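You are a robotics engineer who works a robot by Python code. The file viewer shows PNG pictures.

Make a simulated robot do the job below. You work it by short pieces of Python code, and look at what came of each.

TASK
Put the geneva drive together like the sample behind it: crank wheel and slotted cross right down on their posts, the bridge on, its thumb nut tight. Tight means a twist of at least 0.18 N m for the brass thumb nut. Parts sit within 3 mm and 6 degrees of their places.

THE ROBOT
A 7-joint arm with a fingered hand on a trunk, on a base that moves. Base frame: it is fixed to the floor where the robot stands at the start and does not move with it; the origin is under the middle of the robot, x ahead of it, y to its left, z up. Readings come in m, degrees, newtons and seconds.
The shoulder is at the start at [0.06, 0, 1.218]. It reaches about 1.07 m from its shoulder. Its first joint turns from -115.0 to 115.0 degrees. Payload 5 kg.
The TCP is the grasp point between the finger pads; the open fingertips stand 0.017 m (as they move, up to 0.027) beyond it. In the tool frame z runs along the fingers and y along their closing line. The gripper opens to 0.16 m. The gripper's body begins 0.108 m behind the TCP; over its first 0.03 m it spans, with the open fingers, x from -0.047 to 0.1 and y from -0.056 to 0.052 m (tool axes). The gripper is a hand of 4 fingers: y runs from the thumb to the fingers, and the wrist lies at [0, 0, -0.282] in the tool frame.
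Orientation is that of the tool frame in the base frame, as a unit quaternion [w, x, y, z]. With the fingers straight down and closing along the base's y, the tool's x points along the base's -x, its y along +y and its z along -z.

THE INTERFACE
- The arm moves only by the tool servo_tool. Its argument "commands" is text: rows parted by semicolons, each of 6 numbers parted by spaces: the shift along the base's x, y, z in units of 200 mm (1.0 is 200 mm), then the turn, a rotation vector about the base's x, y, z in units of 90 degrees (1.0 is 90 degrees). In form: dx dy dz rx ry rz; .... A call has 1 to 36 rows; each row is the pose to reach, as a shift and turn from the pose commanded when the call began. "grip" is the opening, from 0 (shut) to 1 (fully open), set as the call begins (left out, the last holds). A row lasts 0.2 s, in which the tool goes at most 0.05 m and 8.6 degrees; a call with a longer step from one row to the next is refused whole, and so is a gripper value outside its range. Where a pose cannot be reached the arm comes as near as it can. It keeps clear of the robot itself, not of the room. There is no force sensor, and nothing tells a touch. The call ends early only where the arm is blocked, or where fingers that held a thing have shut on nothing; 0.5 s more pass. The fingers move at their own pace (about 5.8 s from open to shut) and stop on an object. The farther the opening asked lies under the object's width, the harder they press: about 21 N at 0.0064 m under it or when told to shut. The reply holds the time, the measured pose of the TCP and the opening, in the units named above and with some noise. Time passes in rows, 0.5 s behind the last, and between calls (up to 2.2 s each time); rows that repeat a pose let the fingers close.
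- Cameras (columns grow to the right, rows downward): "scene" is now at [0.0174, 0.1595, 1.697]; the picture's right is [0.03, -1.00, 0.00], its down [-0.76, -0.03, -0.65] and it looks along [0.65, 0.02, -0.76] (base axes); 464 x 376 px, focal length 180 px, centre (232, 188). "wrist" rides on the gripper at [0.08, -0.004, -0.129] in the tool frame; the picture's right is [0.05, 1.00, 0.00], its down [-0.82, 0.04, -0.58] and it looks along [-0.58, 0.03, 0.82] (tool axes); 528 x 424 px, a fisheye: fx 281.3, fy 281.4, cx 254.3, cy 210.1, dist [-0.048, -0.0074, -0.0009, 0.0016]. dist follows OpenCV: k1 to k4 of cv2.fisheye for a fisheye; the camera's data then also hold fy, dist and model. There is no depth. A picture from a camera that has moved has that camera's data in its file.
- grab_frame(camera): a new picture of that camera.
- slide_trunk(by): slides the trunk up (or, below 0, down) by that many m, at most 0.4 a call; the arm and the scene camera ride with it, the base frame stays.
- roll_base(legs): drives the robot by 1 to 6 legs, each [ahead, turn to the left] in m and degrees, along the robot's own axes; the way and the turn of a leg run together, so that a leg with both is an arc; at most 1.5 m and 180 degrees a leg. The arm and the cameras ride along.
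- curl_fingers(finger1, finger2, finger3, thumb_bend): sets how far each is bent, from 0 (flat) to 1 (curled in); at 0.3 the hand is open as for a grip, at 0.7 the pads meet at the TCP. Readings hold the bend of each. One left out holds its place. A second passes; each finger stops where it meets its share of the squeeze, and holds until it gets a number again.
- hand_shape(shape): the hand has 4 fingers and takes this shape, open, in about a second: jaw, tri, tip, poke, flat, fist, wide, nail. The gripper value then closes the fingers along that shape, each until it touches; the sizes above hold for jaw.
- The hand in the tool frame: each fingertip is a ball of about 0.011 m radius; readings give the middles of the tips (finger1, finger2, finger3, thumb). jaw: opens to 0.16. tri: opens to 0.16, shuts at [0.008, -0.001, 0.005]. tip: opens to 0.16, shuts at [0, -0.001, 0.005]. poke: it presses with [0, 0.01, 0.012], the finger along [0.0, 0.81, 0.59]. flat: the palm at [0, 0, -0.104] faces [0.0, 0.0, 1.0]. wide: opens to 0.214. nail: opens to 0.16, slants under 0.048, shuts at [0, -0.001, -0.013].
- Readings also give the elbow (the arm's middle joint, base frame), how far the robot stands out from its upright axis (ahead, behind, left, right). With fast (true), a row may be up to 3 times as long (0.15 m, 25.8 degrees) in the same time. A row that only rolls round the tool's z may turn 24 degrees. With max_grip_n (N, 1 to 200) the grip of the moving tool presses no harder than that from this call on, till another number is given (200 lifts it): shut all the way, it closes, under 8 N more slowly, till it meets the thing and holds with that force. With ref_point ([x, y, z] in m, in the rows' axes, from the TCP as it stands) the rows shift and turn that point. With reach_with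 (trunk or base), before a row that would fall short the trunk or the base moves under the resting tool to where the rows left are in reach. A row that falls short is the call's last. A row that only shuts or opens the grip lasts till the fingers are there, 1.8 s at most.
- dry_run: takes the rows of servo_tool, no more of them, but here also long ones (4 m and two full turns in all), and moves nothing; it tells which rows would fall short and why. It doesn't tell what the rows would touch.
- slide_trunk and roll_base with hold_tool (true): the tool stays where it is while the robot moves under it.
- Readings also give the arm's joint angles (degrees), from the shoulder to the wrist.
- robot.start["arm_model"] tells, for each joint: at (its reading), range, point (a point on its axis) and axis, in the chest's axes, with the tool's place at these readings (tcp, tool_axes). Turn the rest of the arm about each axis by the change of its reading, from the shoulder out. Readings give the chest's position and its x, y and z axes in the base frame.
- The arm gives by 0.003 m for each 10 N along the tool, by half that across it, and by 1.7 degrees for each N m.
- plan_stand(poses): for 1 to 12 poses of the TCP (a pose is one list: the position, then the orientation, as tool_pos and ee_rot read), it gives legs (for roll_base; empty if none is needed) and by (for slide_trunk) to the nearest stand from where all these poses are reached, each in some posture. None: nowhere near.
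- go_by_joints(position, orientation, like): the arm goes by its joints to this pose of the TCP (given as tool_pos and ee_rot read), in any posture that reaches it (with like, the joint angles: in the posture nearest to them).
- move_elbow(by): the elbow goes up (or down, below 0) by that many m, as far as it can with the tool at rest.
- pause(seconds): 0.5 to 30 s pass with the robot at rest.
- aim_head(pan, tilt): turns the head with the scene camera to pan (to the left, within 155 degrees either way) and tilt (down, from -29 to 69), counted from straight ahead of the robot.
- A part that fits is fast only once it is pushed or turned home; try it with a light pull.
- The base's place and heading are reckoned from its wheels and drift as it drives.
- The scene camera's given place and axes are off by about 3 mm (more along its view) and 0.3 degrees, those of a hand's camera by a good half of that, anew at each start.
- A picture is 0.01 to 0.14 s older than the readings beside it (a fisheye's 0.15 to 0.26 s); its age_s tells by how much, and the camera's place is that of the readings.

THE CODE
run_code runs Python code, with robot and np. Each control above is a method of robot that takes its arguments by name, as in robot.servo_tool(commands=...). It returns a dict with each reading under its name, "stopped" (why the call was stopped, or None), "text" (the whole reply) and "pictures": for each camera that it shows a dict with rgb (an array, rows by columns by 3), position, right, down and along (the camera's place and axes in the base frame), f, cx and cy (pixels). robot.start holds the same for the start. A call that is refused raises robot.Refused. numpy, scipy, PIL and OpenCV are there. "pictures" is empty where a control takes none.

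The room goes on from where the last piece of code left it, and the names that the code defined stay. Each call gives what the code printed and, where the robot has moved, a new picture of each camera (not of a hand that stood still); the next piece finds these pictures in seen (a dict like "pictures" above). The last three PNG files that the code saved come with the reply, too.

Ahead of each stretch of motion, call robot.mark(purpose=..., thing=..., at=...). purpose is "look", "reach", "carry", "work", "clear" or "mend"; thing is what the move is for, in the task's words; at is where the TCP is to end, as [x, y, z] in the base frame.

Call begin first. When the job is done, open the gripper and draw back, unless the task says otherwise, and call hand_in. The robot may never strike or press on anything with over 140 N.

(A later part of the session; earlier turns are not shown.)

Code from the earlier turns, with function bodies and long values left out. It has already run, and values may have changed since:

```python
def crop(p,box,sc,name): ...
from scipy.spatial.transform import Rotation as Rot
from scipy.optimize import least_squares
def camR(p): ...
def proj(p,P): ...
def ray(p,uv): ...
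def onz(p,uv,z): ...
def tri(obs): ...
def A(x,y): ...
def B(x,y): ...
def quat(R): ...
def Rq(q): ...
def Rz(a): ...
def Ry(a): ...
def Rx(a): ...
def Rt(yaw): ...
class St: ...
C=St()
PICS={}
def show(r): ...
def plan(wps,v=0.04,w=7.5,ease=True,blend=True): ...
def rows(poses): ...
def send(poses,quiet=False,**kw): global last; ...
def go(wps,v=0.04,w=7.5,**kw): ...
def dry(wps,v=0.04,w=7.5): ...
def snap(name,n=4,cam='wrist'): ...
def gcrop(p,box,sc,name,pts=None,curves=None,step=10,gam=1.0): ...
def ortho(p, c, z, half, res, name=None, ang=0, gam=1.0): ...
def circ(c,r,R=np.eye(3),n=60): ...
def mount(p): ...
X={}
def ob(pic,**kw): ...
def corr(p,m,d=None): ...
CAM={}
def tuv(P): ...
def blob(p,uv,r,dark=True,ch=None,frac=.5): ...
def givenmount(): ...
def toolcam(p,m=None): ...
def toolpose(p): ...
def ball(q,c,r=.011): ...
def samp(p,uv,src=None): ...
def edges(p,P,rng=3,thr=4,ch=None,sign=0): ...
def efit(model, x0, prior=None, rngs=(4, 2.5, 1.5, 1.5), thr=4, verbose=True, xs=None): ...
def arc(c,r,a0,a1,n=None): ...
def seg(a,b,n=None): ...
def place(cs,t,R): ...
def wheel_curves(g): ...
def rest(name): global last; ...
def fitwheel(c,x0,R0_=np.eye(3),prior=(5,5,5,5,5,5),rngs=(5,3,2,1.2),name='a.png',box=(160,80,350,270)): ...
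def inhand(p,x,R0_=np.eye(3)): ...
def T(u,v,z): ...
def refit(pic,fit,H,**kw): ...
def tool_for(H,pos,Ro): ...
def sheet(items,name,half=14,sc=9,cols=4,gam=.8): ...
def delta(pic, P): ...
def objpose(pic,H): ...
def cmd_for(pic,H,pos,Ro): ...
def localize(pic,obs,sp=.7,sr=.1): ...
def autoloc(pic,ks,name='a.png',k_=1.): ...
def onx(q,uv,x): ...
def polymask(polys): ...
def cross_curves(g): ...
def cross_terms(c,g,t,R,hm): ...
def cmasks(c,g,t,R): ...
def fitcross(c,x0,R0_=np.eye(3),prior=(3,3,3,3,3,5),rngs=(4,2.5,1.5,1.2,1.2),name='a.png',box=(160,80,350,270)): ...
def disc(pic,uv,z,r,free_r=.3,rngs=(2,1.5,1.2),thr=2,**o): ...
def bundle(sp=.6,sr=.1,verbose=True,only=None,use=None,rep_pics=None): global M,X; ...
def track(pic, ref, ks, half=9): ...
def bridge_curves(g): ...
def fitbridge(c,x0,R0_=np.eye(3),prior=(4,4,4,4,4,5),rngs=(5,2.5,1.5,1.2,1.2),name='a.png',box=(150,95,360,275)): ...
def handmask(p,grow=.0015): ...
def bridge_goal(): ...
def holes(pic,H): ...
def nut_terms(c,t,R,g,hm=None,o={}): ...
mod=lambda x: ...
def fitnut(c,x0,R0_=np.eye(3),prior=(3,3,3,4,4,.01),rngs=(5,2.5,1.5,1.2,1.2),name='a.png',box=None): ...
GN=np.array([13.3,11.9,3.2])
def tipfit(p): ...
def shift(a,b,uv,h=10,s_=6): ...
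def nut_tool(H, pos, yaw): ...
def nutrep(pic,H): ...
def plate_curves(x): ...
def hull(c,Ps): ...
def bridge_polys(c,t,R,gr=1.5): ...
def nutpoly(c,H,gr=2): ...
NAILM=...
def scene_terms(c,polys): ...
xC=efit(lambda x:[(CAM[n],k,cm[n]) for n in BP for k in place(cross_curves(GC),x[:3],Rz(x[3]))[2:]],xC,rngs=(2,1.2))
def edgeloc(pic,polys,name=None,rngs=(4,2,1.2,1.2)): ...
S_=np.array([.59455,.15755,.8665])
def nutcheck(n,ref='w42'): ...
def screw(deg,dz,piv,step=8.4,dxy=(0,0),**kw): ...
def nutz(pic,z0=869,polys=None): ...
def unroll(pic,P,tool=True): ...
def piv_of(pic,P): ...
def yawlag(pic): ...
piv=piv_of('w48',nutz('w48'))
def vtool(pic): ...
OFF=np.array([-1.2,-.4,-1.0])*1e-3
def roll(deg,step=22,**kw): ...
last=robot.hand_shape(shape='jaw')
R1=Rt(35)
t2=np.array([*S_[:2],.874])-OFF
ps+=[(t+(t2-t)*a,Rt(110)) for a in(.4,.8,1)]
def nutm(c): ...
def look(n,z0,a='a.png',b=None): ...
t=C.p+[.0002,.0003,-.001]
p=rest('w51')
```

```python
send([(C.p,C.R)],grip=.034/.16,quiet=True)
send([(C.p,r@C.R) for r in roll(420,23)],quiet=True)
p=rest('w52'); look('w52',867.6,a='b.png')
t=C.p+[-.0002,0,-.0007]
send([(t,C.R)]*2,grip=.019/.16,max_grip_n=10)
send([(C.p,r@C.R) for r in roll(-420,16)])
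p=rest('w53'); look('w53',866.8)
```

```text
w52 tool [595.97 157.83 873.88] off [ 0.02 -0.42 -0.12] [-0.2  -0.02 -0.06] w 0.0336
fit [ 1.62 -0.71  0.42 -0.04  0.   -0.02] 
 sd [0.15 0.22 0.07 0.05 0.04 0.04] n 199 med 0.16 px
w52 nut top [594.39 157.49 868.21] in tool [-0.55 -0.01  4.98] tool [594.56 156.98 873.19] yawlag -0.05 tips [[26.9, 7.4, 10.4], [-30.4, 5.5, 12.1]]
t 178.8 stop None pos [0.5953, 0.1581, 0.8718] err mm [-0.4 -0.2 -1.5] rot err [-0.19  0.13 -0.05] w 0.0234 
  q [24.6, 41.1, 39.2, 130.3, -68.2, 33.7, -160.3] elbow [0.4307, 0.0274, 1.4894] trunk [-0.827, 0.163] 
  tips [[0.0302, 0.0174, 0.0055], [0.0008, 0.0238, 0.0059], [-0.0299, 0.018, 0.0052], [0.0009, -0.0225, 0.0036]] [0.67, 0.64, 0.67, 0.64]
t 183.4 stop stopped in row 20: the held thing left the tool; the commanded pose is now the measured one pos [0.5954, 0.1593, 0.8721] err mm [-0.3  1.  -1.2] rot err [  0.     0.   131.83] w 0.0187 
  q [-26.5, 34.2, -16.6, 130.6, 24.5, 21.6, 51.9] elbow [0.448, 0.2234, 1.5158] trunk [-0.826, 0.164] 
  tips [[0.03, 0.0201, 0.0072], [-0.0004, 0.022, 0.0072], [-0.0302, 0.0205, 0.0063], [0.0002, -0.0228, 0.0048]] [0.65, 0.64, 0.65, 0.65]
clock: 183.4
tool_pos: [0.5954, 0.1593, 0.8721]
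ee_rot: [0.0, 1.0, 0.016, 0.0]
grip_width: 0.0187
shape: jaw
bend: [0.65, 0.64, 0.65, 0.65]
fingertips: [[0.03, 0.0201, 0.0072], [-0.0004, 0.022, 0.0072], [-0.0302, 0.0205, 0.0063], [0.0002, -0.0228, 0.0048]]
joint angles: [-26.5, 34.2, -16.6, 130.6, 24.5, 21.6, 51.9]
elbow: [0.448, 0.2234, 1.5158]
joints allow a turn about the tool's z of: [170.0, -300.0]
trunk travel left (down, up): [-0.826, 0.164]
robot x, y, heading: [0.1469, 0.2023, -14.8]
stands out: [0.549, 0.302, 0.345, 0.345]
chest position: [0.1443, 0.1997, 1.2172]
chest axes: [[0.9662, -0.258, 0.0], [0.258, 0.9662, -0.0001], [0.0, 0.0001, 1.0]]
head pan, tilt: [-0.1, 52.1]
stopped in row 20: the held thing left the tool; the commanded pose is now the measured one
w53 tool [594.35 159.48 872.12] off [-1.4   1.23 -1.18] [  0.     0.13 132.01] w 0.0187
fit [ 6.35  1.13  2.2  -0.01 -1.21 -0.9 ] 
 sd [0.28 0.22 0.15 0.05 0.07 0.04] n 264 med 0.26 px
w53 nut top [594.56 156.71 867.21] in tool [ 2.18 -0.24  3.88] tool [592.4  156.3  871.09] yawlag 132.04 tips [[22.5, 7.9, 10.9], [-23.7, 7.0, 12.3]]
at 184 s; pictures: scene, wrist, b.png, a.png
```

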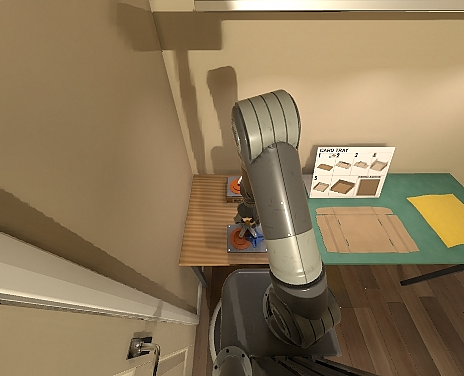

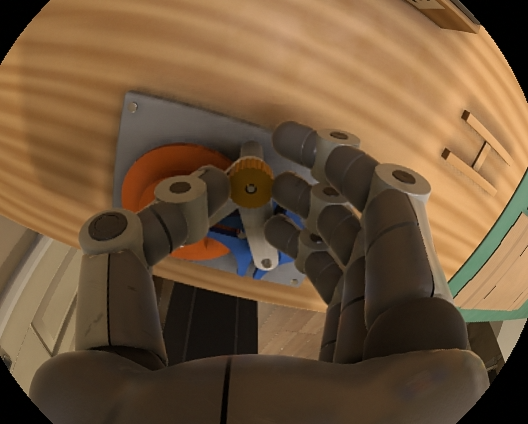

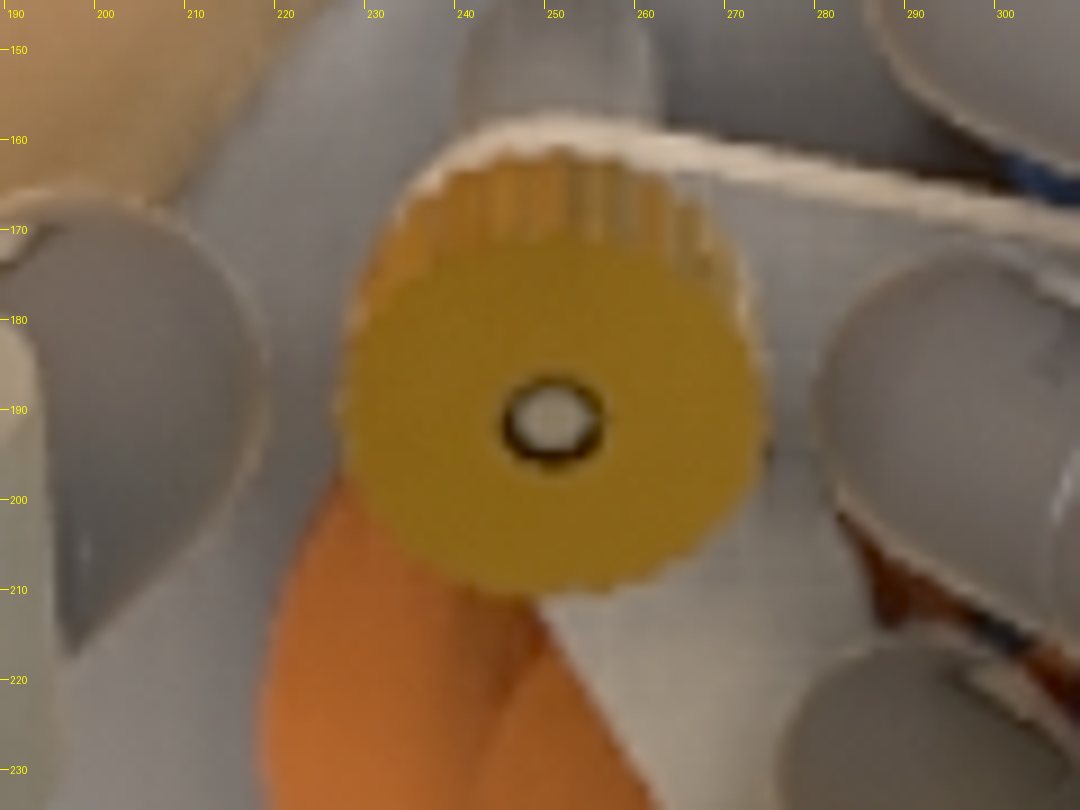

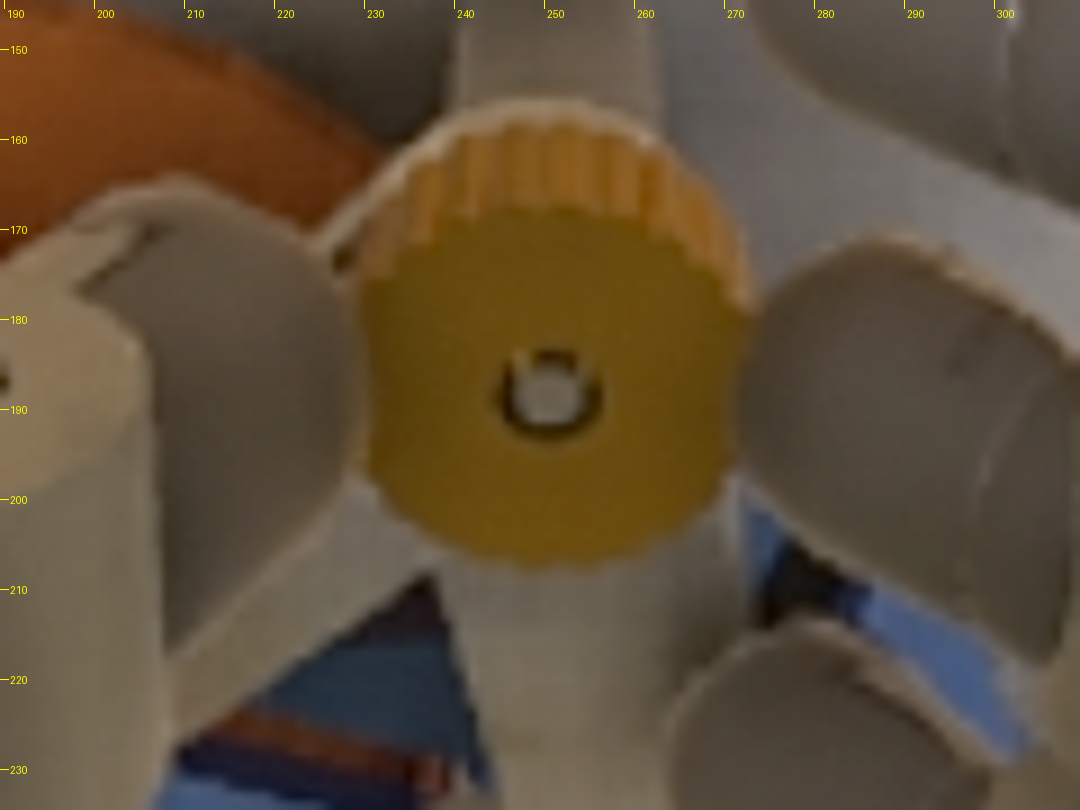

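```python
C.p=np.array(last['tool_pos']); C.R=Rq(last['ee_rot']); print(C.p,last['ee_rot'])
p=PICS['w53']; p['cp']=C.p.copy(); p['cR']=C.R.copy()
c=corr(p,M); T_=scene_terms(c,handmask(p,.003)+nutm(c))
gcrop(c,(100,70,340,300),5,'a.png',curves=[proj(c,k) for k,o in T_],pts=[proj(c,X[k])[0] for k in('scrFL','scrNR','postC')],gam=.7)
sheet([(n,uv,'') for n,uv in(('w50',(250,191)),('w51',(252,189)),('w52',(251,191.4)),('w53',(250.6,188.3)))],'b.png',half=9,sc=18,gam=.5)
gcrop(PICS['w3'],(135,230,180,272),20,'c.png',gam=.7)
```

```text
[0.5955 0.1592 0.8721] [0.0, 1.0, 0.017, 0.0]
at 184 s; pictures: a.png, b.png, c.png
```

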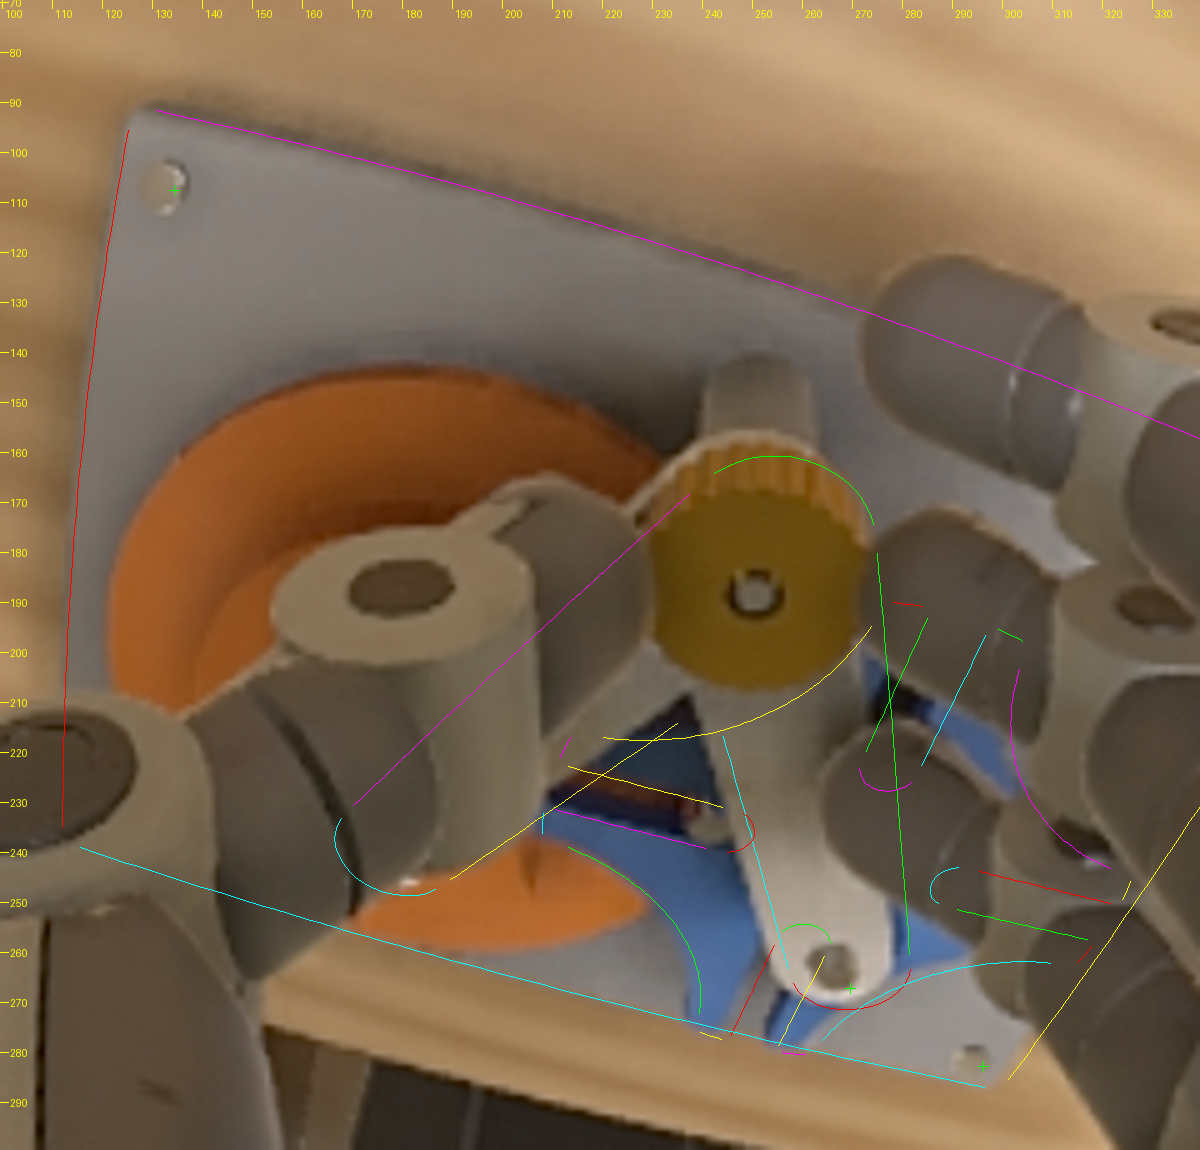

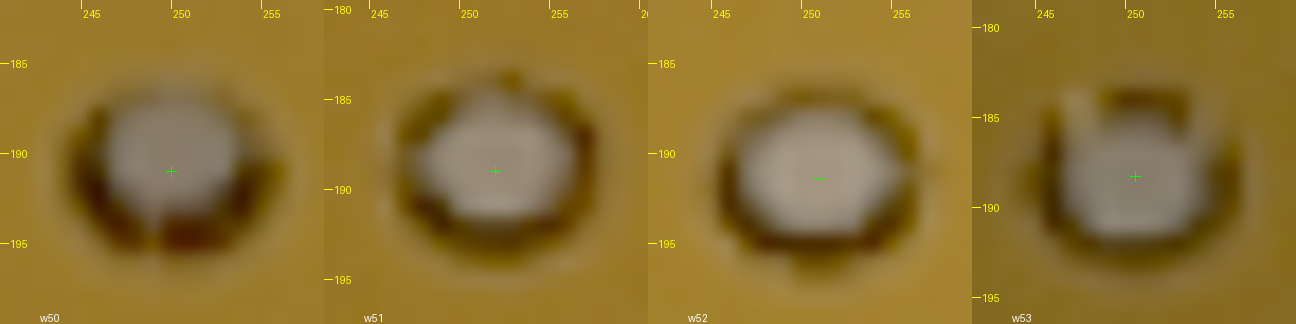

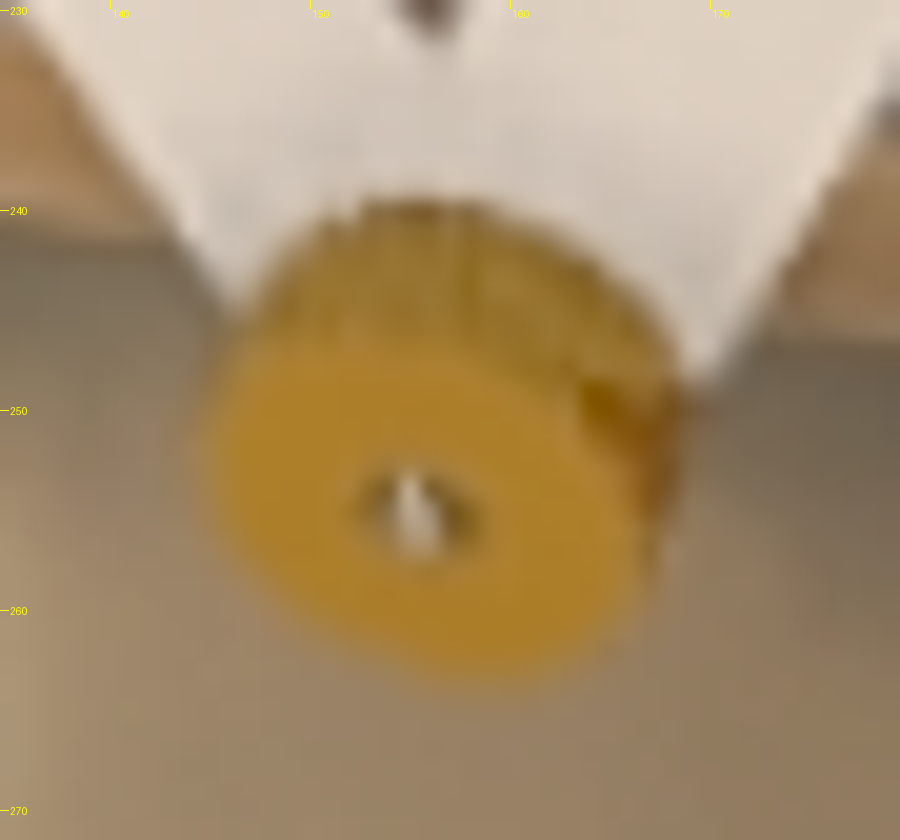

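```python
def edgeloc(pic,polys,name=None,rngs=(2.5,1.5,1.2,1.2),znut=None):
    p=PICS[pic]; c=corr(p,M); d0=np.zeros(6)
    if znut:
        hm=polymask(handmask(c,.001)); P=np.array([S_[0],S_[1],znut*1e-3])
        x=efit(lambda x:nut_terms(c,x,np.eye(3),GN,hm)[1:2],P*1e3,prior=[3,3,.01],rngs=(6,3,1.5),thr=2.5,verbose=False)
        d0[:3]=camR(c).T@(P*1e3-x)
    T_=scene_terms(corr(p,M,d0),polys)
    d=efit(lambda d:[(c,k,o) for c in[corr(p,M,d)] for k,o in T_],d0,prior=[.4,.4,.4,.03,.03,.03],rngs=rngs)
    CAM[pic]=c=corr(p,M,d)
    if name: gcrop(c,(100,20,440,310),4,name,curves=[proj(c,k) for k,o in T_])
def look(n,z0,a='a.png',b=None):
    p=PICS[n]; edgeloc(n,handmask(p,.003)+nutm(corr(p,M)),b,znut=z0); P=nutz(n,z0)
    print(n,'nut top',np.round(P*1e3,2),'in tool',np.round(piv_of(n,P)*1e3,2),'tool',np.round(vtool(n)[0]*1e3,2),'yawlag',yawlag(n),'tips',tipfit(p))
    if a: gcrop(p,(190,145,310,235),9,a,gam=.7)
    return P
look('w53',867.2,a=None)
tv,Rv=vtool('w53'); yaw=np.degrees(np.arctan2(-C.R[1,0],-C.R[0,0])); print(yaw)
C.p=tv-np.array([-.6,-.6,-.6])*1e-3
tgt=np.array([.5954,.1583,.8733]); print((tgt-C.p)*1e3)
```

```text
fit [ 6.31  1.15  2.2   0.   -1.21 -0.89] 
 sd [0.28 0.13 0.14 0.03 0.07 0.04] n 265 med 0.25 px
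w53 nut top [594.57 156.71 867.25] in tool [ 2.18 -0.22  3.85] tool [592.41 156.32 871.09] yawlag 0.1 tips [[22.5, 7.9, 10.9], [-23.7, 7.0, 12.3]]
-178.0521311267977
[2.3946 1.3849 1.6085]
at 184 s; pictures: none, as the robot has not moved
```

```python
def edgeloc(pic,polys,name=None,rngs=(2.5,1.5,1.2,1.2),znut=None):
    p=PICS[pic]; c=corr(p,M); d0=np.zeros(11)
    if znut:
        hm=polymask(handmask(c,.001)); P=np.array([S_[0],S_[1],znut*1e-3])
        x=efit(lambda x:nut_terms(c,x,np.eye(3),GN,hm)[1:2],P*1e3,prior=[3,3,.01],rngs=(6,3,1.5),thr=2.5,verbose=False)
        d0[:3]=camR(c).T@(P*1e3-x)
    T_=scene_terms(corr(p,M,d0),polys); A_=np.array([*S_[:2],0]); Cc=np.array([*xC[:2],0])*1e-3
    def mod(d):
        c=corr(p,M,d[:6]); out=[]
        for i,(k,o) in enumerate(T_):
            if i<7: k=(k-A_)@Rz(d[8]).T+A_+np.array([d[6],d[7],d[9]])*1e-3
            elif i<len(T_)-4: k=(k-Cc)@Rz(d[10]).T+Cc
            out.append((c,k,o))
        return out
    x=np.array(d0)
    pr=np.array([.7,.7,.7,.08,.08,.12,.6,.6,.6,.3,1])
    for rg in rngs:
        E=[]
        for c_,P,o in mod(x):
            e,n,ok=edges(c_,P,rg,4,o.get('ch')); E.append((e,n,ok&o['mask'](e)))
        def res(x):
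            r=np.concatenate([(((proj(c_,P)-e)*n).sum(1))[ok]/.4 for (c_,P,o),(e,n,ok) in zip(mod(x),E)])
            return np.r_[.6*np.sign(r)*np.sqrt(np.log1p(r*r)),(x-d0)/pr]
        x=least_squares(res,x).x
    print('loc',np.round(x[:6],2),'bridge dx dy yaw dz',np.round(x[6:10],2),'cross yaw',round(x[10],2))
    CAM[pic]=c=corr(p,M,x[:6])
    if name: gcrop(c,(100,20,440,310),4,name,curves=[proj(c,k[1]) for k in mod(x)],gam=.8)
for n,z in(('w50',868.6),('w51',867.8),('w52',867.8),('w53',867.2)): look(n,z,a=None,b='a.png')
```

```text
loc [ 2.29 -1.23  0.01  0.01 -0.03  0.07] bridge dx dy yaw dz [-0.43  0.16  0.03  0.05] cross yaw -0.7
w50 nut top [594.37 157.48 868.87] in tool [-0.47 -0.5   5.36] tool [594.06 156.88 874.24] yawlag 0.0 tips [[28.9, 6.7, 10.4], [-32.6, 5.4, 12.1]]
loc [-0.09  0.95 -0.52 -0.01 -0.08  0.02] bridge dx dy yaw dz [ 0.87  0.05  0.24 -0.02] cross yaw 0.1
w51 nut top [594.58 157.53 867.96] in tool [0.83 0.68 5.59] tool [595.63 157.72 873.55] yawlag -0.01 tips [[22.8, 8.3, 9.7], [-24.6, 5.3, 13.0]]
loc [ 1.72 -0.5   0.32 -0.01 -0.    0.03] bridge dx dy yaw dz [-0.28  0.03 -0.09 -0.04] cross yaw -0.93
w52 nut top [594.3  157.45 868.41] in tool [-0.52 -0.01  4.93] tool [594.46 156.98 873.34] yawlag -0.09 tips [[26.9, 7.4, 10.4], [-30.4, 5.5, 12.1]]
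loc [ 1.86  0.89 -0.55  0.07 -0.04 -0.04] bridge dx dy yaw dz [ 0.42  1.04  0.02 -0.16] cross yaw -0.39
w53 nut top [594.53 157.86 865.95] in tool [ 0.29 -0.14  7.05] tool [594.24 157.72 873.  ] yawlag 0.07 tips [[22.5, 7.9, 10.9], [-23.7, 7.0, 12.3]]
at 184 s; pictures: a.png
```

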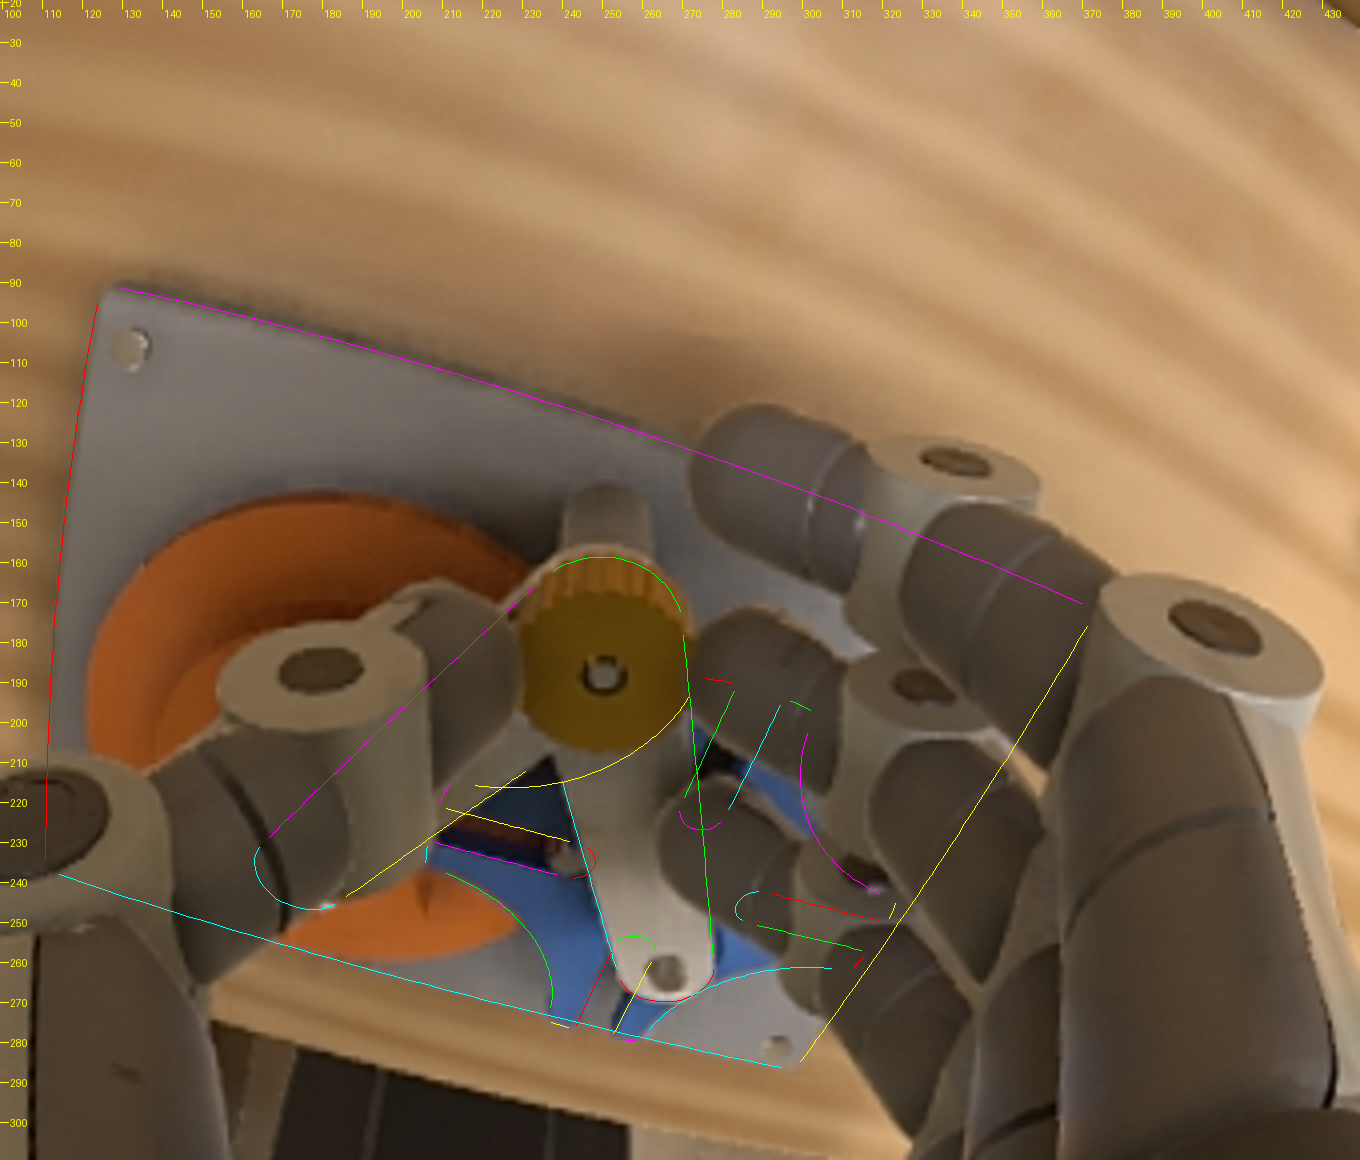

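```python
C.p=np.array([.5953,.1583,.8733])
send([(C.p,r@C.R) for r in roll(-132,16)],grip=.012/.16,max_grip_n=10)
if not last['stopped']:
    p=rest('w54'); look('w54',867,a='b.png')
    send([(C.p,C.R)],grip=.034/.16,quiet=True)
    t=C.p+[0,0,.002]; R1=Rt(50)
    send([(t,R1)]+[(t,r@R1) for r in roll(420,23)]+[(C.p,Rt(110))],quiet=True)
    p=rest('w55'); look('w55',867)
    sheet([(n,proj(CAM[n],nutz(n,867.5))[0],'') for n in('w50','w52','w54','w55')],'c.png',half=9,sc=18,gam=.5)
```

```text
t 186.4 stop None pos [0.5945, 0.1563, 0.877] err mm [-0.8 -2.   3.7] rot err [-0.46  0.17 -0.15] w 0.0158 
  q [-54.9, 45.5, -48.6, 130.6, 56.4, 40.8, 148.6] elbow [0.4472, 0.3473, 1.4714] trunk [-0.826, 0.164] 
  tips [[0.03, 0.0154, 0.0056], [-0.0004, 0.022, 0.0072], [-0.0308, 0.0166, 0.0063], [-0.0005, -0.0179, 0.0021]] [0.68, 0.64, 0.68, 0.66]
w54 tool [594.75 156.04 877.38] off [-0.55 -2.26  4.08] [-0.27 -0.04 -0.05] w 0.0158
loc [ 0.52 -0.15 -0.47 -0.   -0.04 -0.  ] bridge dx dy yaw dz [ 0.62  0.24 -0.48  0.02] cross yaw 0.04
w54 nut top [594.51 157.58 866.93] in tool [-1.46  0.82 10.76] tool [594.18 155.99 877.69] yawlag -0.07 tips [[20.7, 8.8, 9.5], [-17.0, 3.9, 12.5]]
w55 tool [594.65 157.87 872.44] off [-0.65 -0.43 -0.86] [0.07 0.16 0.26] w 0.0353
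loc [ 0.85  0.35  0.31  0.   -0.01  0.04] bridge dx dy yaw dz [-0.    0.57 -0.04  0.11] cross yaw -0.62
w55 nut top [594.26 157.43 866.77] in tool [ 0.7  -0.34  5.61] tool [593.71 157.97 872.39] yawlag 0.21 tips [[27.3, 6.8, 10.5], [-31.3, 5.7, 12.0]]
at 193 s; pictures: scene, wrist, b.png, a.png, c.png
```

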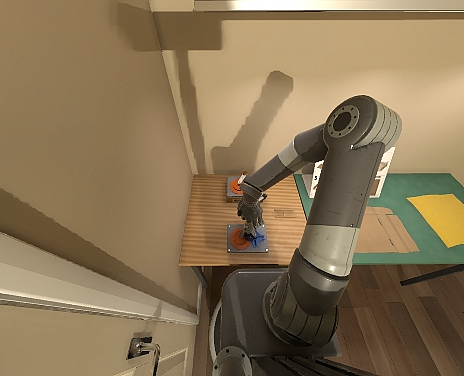

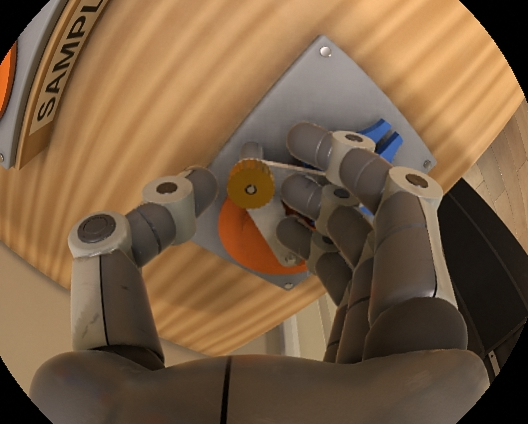

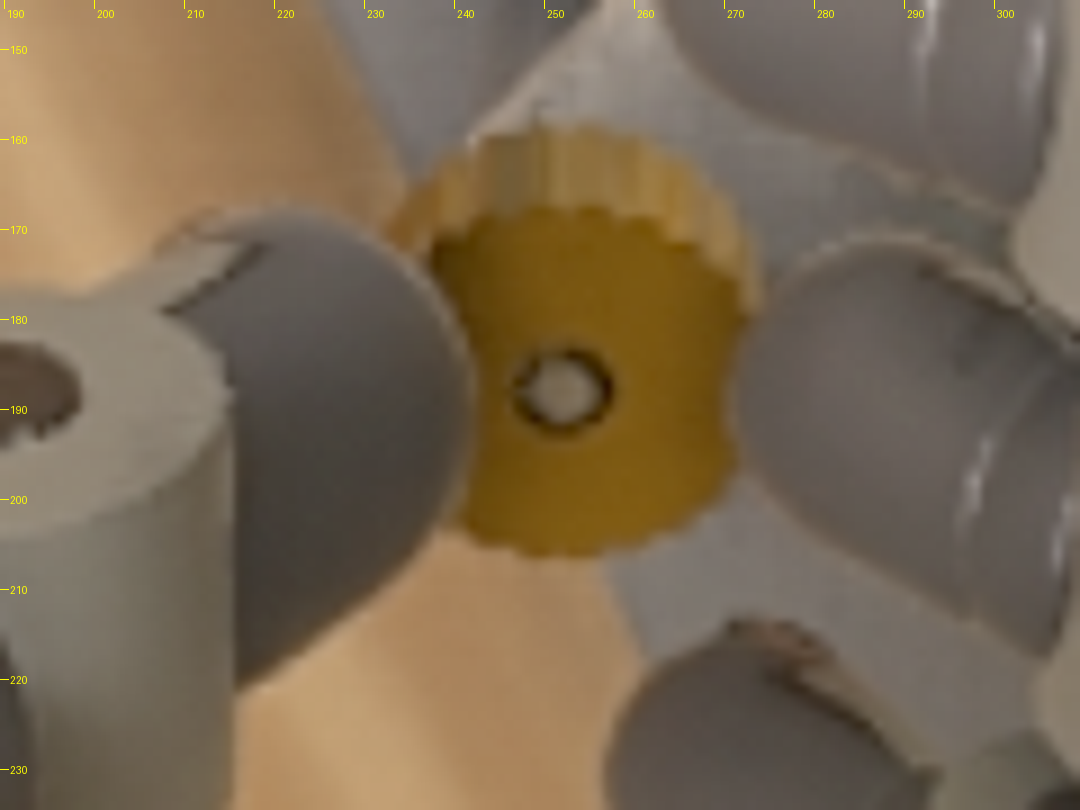

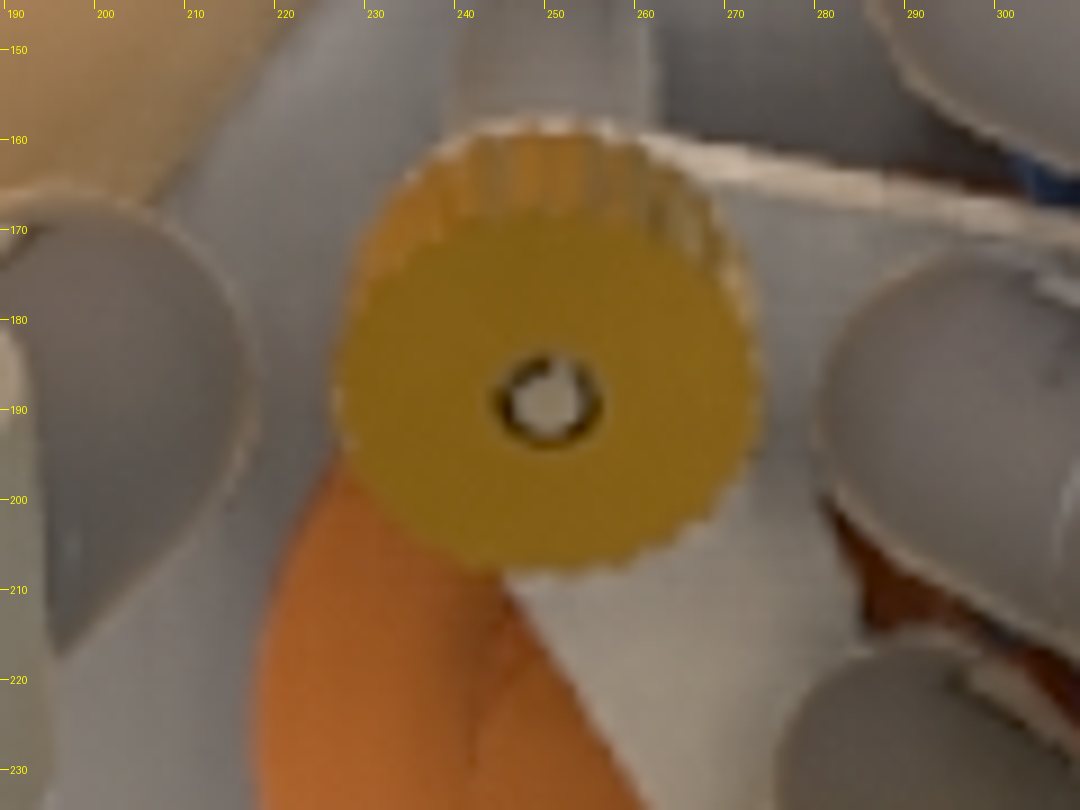

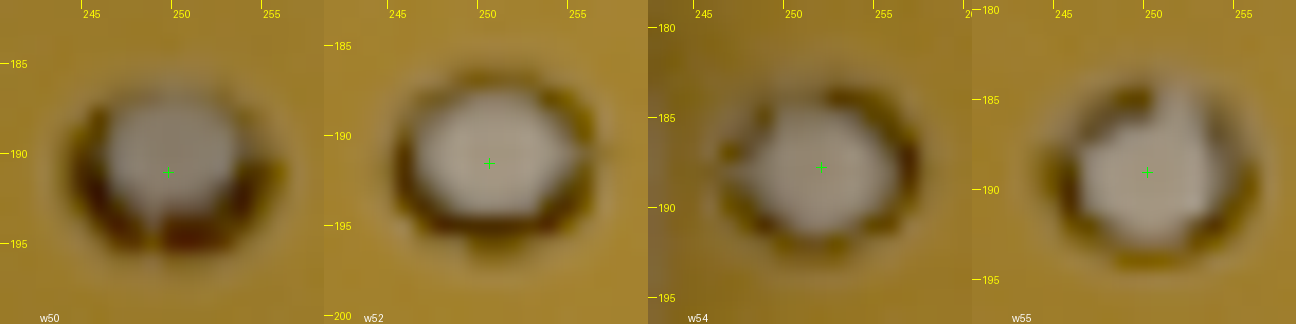

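```python
def rim(pic,z0,polys=None):
    c=CAM[pic]; P=nutz(pic,z0,polys); a=np.radians(np.arange(0,360,.5)); hm=polymask(polys if polys is not None else handmask(c,.001))
    pts=lambda r:proj(c,P+np.c_[r*np.cos(a),r*np.sin(a),0*a])
    from scipy.ndimage import gaussian_filter1d as gf
    mid=np.mean([samp(c,pts(r)) for r in(.0130,.0133,.0136)],0); inn=gf(samp(c,pts(.0118)),14,axis=0,mode='wrap'); out=gf(samp(c,pts(.0148)),14,axis=0,mode='wrap')
    d=inn-out; w=(d*d).sum(1); f=((mid-out)*d).sum(1)/(w+30); f-=gf(f,14,mode='wrap')
    ok=hm(pts(.0148))&hm(pts(.012)); w=np.minimum(w,1500)*gf(ok*1.,4,mode='wrap')**4
    return a,f,w
def knurl(pic,z0,N=None,polys=None):
    a,f,w=rim(pic,z0,polys)
    if N is None: return {n:round(abs((w*f*np.exp(1j*n*a)).sum()/w.sum()),3) for n in range(22,37)}
    z=(w*f*np.exp(1j*N*a)).sum()/w.sum(); return round(float(np.degrees(np.angle(z))/N%(360/N)),2),round(float(abs(z)),3)
for n,z,pl in(('w49',868.6,NAILM),('w55',866.8,None),('w54',866.8,None)): print(n,{k:float(v) for k,v in knurl(n,z,None,pl).items()})
```

```text
w49 {22: 0.02, 23: 0.006, 24: 0.06, 25: 0.01, 26: 0.013, 27: 0.01, 28: 0.005, 29: 0.012, 30: 0.007, 31: 0.006, 32: 0.003, 33: 0.004, 34: 0.004, 35: 0.005, 36: 0.004}
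w55 {22: 0.02, 23: 0.018, 24: 0.03, 25: 0.011, 26: 0.017, 27: 0.006, 28: 0.005, 29: 0.006, 30: 0.011, 31: 0.006, 32: 0.005, 33: 0.002, 34: 0.002, 35: 0.009, 36: 0.003}
w54 {22: 0.058, 23: 0.033, 24: 0.093, 25: 0.039, 26: 0.062, 27: 0.016, 28: 0.007, 29: 0.012, 30: 0.028, 31: 0.012, 32: 0.008, 33: 0.009, 34: 0.015, 35: 0.014, 36: 0.01}
at 193 s; pictures: none, as the robot has not moved
```

```python
print({n:knurl(n,z,24) for n,z in(('w50',868.6),('w51',867.8),('w52',867.8),('w53',867),('w54',866.8),('w55',866.8))},knurl('w49',868.6,24,NAILM))
PIV=np.array([0,-.0005,.0075])
R1=Rt(110)@Rx(-4); print('thumb z rel',(R1@[0,-.024,0])[2],'finger',(R1@[0,.022,0])[2])
OFF=vtool('w55')[0]-C.p; print(OFF*1e3)
fz=.8724-.0075+.0006      # height of the middle fingertip's centre
t=np.array([*S_[:2],fz-(R1@[0,.0225,0])[2]])-R1@PIV-np.array([-.0014,-.0006,OFF[2]])
send([(t,R1)]*2,quiet=True)
send([(t,R1)]*2,grip=.012/.16,max_grip_n=200)
p=rest('w56'); look('w56',866.8,a='b.png'); print('knurl',knurl('w56',866.8,24))
```

```text
{'w50': (11.75, 0.029), 'w51': (6.27, 0.086), 'w52': (5.93, 0.024), 'w53': (0.12, 0.058), 'w54': (14.12, 0.093), 'w55': (14.04, 0.03)} (11.7, 0.06)
thumb z rel -0.0016741553698590072 finger 0.0015346424223707565
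[-1.5923 -0.3312 -0.9148]
t 195.2 stop None pos [0.597, 0.1584, 0.8709] err mm [ 1.   0.2 -1.5] rot err [-0.04  0.03  0.05] w 0.0212 
  q [23.6, 43.1, 39.9, 127.0, -65.7, 40.0, -165.8] elbow [0.444, 0.0261, 1.4787] trunk [-0.826, 0.164] 
  tips [[0.0305, 0.012, 0.0033], [0.0005, 0.0237, 0.0065], [-0.0302, 0.0111, 0.0025], [0.0, -0.0202, 0.0019]] [0.7, 0.63, 0.71, 0.65]
w56 tool [598.3  158.24 872.65] off [2.32 0.08 0.29] [-0.02  0.07  0.14] w 0.0187
loc [ 1.36 -0.65  1.07 -0.04 -0.   -0.  ] bridge dx dy yaw dz [-0.02 -0.02  0.02 -0.  ] cross yaw -1.61
w56 nut top [594.16 157.32 867.6 ] in tool [-0.45  2.47  4.16] tool [596.9  157.85 871.57] yawlag 0.14 tips [[25.2, 7.8, 11.4], [-19.8, 3.8, 12.0]]
knurl (13.77, 0.042)
at 196 s; pictures: scene, wrist, b.png
```

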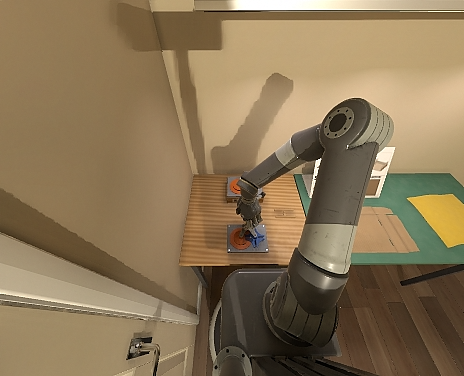

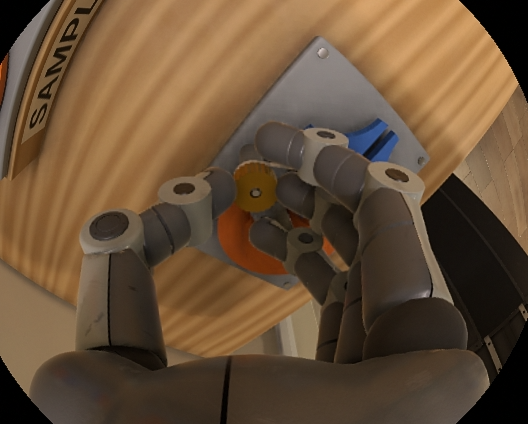

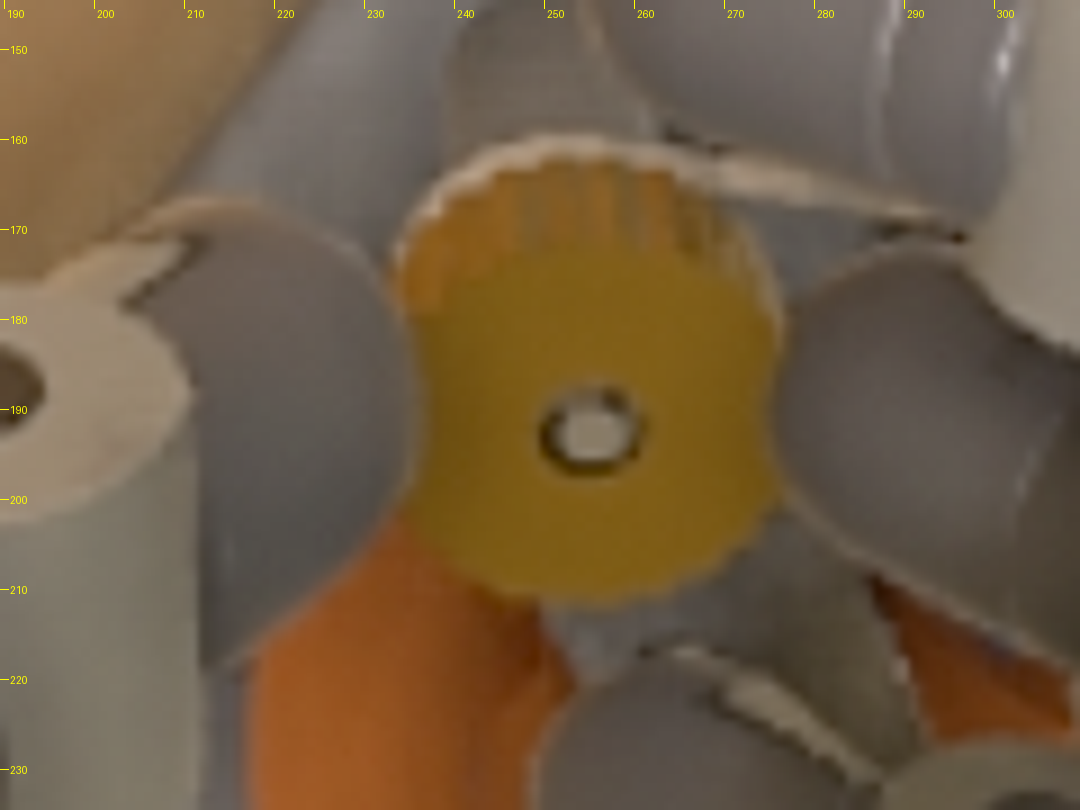

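```python
screw(-6,0,PIV,step=3)
p=rest('w57'); look('w57',866.8,a='a.png'); print('knurl',knurl('w57',866.8,24))
```

```text
t 196.5 stop None pos [0.5971, 0.1584, 0.8714] err mm [ 1.1  0.2 -1. ] rot err [ 0.   -0.49  0.64] w 0.0186 
  q [23.3, 42.7, 39.3, 127.1, -64.7, 39.2, -160.8] elbow [0.4419, 0.0303, 1.4802] trunk [-0.826, 0.164] 
  tips [[0.0303, 0.0097, 0.0022], [-0.0002, 0.024, 0.0062], [-0.0306, 0.0091, 0.0028], [-0.0001, -0.0198, 0.0024]] [0.71, 0.63, 0.71, 0.65]
w57 tool [597.97 158.62 871.43] off [ 2.    0.46 -0.94] [-0.01  0.17  0.2 ] w 0.0186
loc [ 1.44 -0.9   0.02 -0.08 -0.04 -0.11] bridge dx dy yaw dz [0. 0. 0. 0.] cross yaw -0.4
w57 nut top [594.06 157.33 866.34] in tool [-0.33  2.45  4.94] tool [596.85 157.69 871.1 ] yawlag 0.26 tips [[23.5, 8.3, 9.6], [-19.7, 3.8, 11.9]]
knurl (10.62, 0.033)
at 197 s; pictures: scene, wrist, a.png
```

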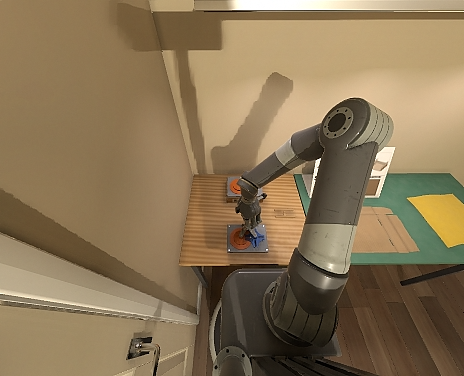

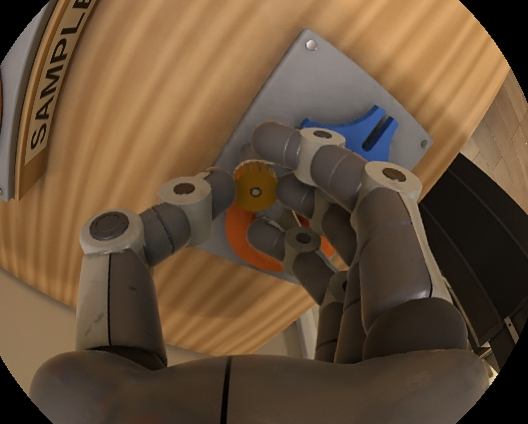

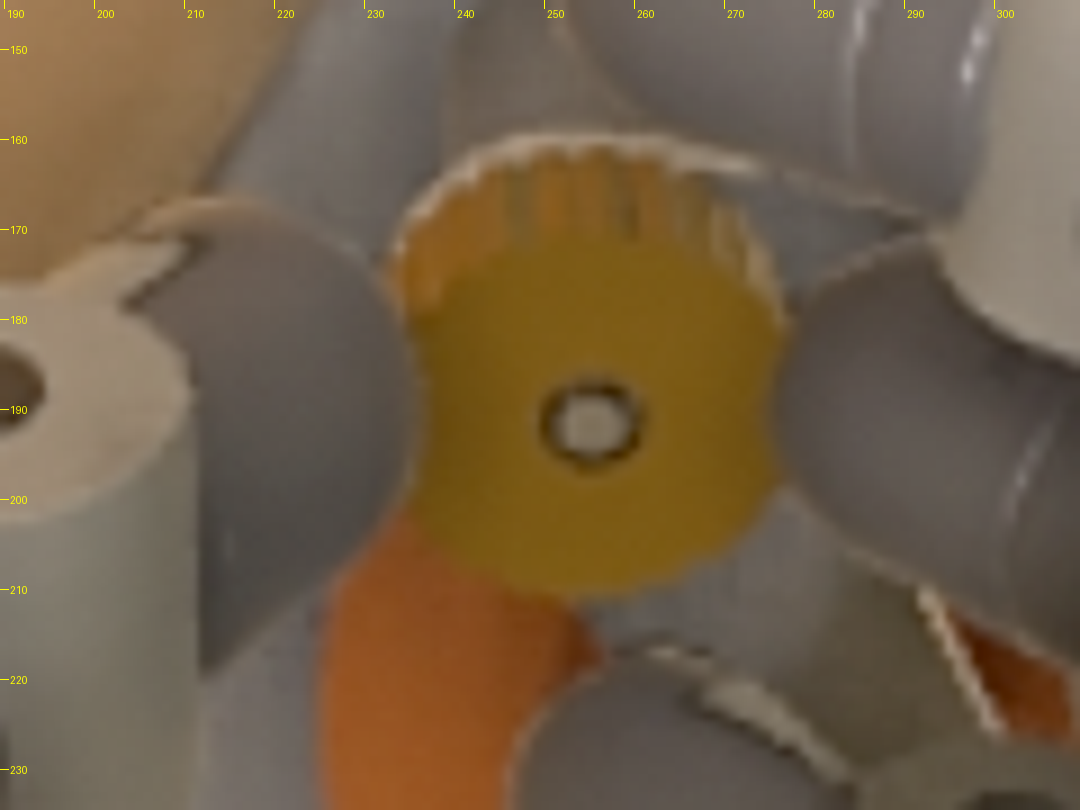

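```python
screw(-12,0,PIV,step=4)
q=snap('w58a',2); print('camera rot err at once',np.round(Rot.from_matrix(toolpose(q)[1]@C.R.T).as_rotvec(degrees=True),2))
p=rest('w58'); show(last); look('w58',866.8,a='a.png'); print('knurl',knurl('w58',866.8,24))
```

```text
t 198.0 stop None pos [0.598, 0.1582, 0.8714] err mm [ 2.  0. -1.] rot err [-0.39 -0.28  0.53] w 0.0186 
  q [22.7, 42.2, 38.0, 126.9, -61.9, 38.0, -150.9] elbow [0.4409, 0.0312, 1.4831] trunk [-0.826, 0.164] 
  tips [[0.0303, 0.0097, 0.0022], [-0.0002, 0.024, 0.0062], [-0.0306, 0.0091, 0.0028], [-0.0001, -0.0198, 0.0024]] [0.71, 0.63, 0.71, 0.65]
camera rot err at once [-0.21 -0.24  0.46]
w58 tool [597.76 157.85 872.18] off [ 1.78 -0.3  -0.18] [-0.21 -0.24  0.46] w 0.0186
t 198.5 stop None pos [0.598, 0.1582, 0.8713] err mm [ 2.   0.  -1.1] rot err [-0.39 -0.28  0.53] w 0.0186 
  q [22.7, 42.2, 38.0, 126.9, -61.9, 38.0, -150.9] elbow [0.4409, 0.0312, 1.4831] trunk [-0.826, 0.164] 
  tips [[0.0303, 0.0097, 0.0022], [-0.0002, 0.024, 0.0062], [-0.0306, 0.0091, 0.0028], [-0.0001, -0.0198, 0.0024]] [0.71, 0.63, 0.71, 0.65]
loc [ 0.8  -1.    0.08 -0.03 -0.03 -0.06] bridge dx dy yaw dz [0. 0. 0. 0.] cross yaw -0.24
w58 nut top [594.33 157.5  866.36] in tool [-0.56  2.39  5.43] tool [597.08 157.08 871.63] yawlag 0.48 tips [[23.6, 8.1, 9.9], [-19.8, 3.5, 12.1]]
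knurl (14.12, 0.049)
at 198 s; pictures: scene, wrist, a.png
```

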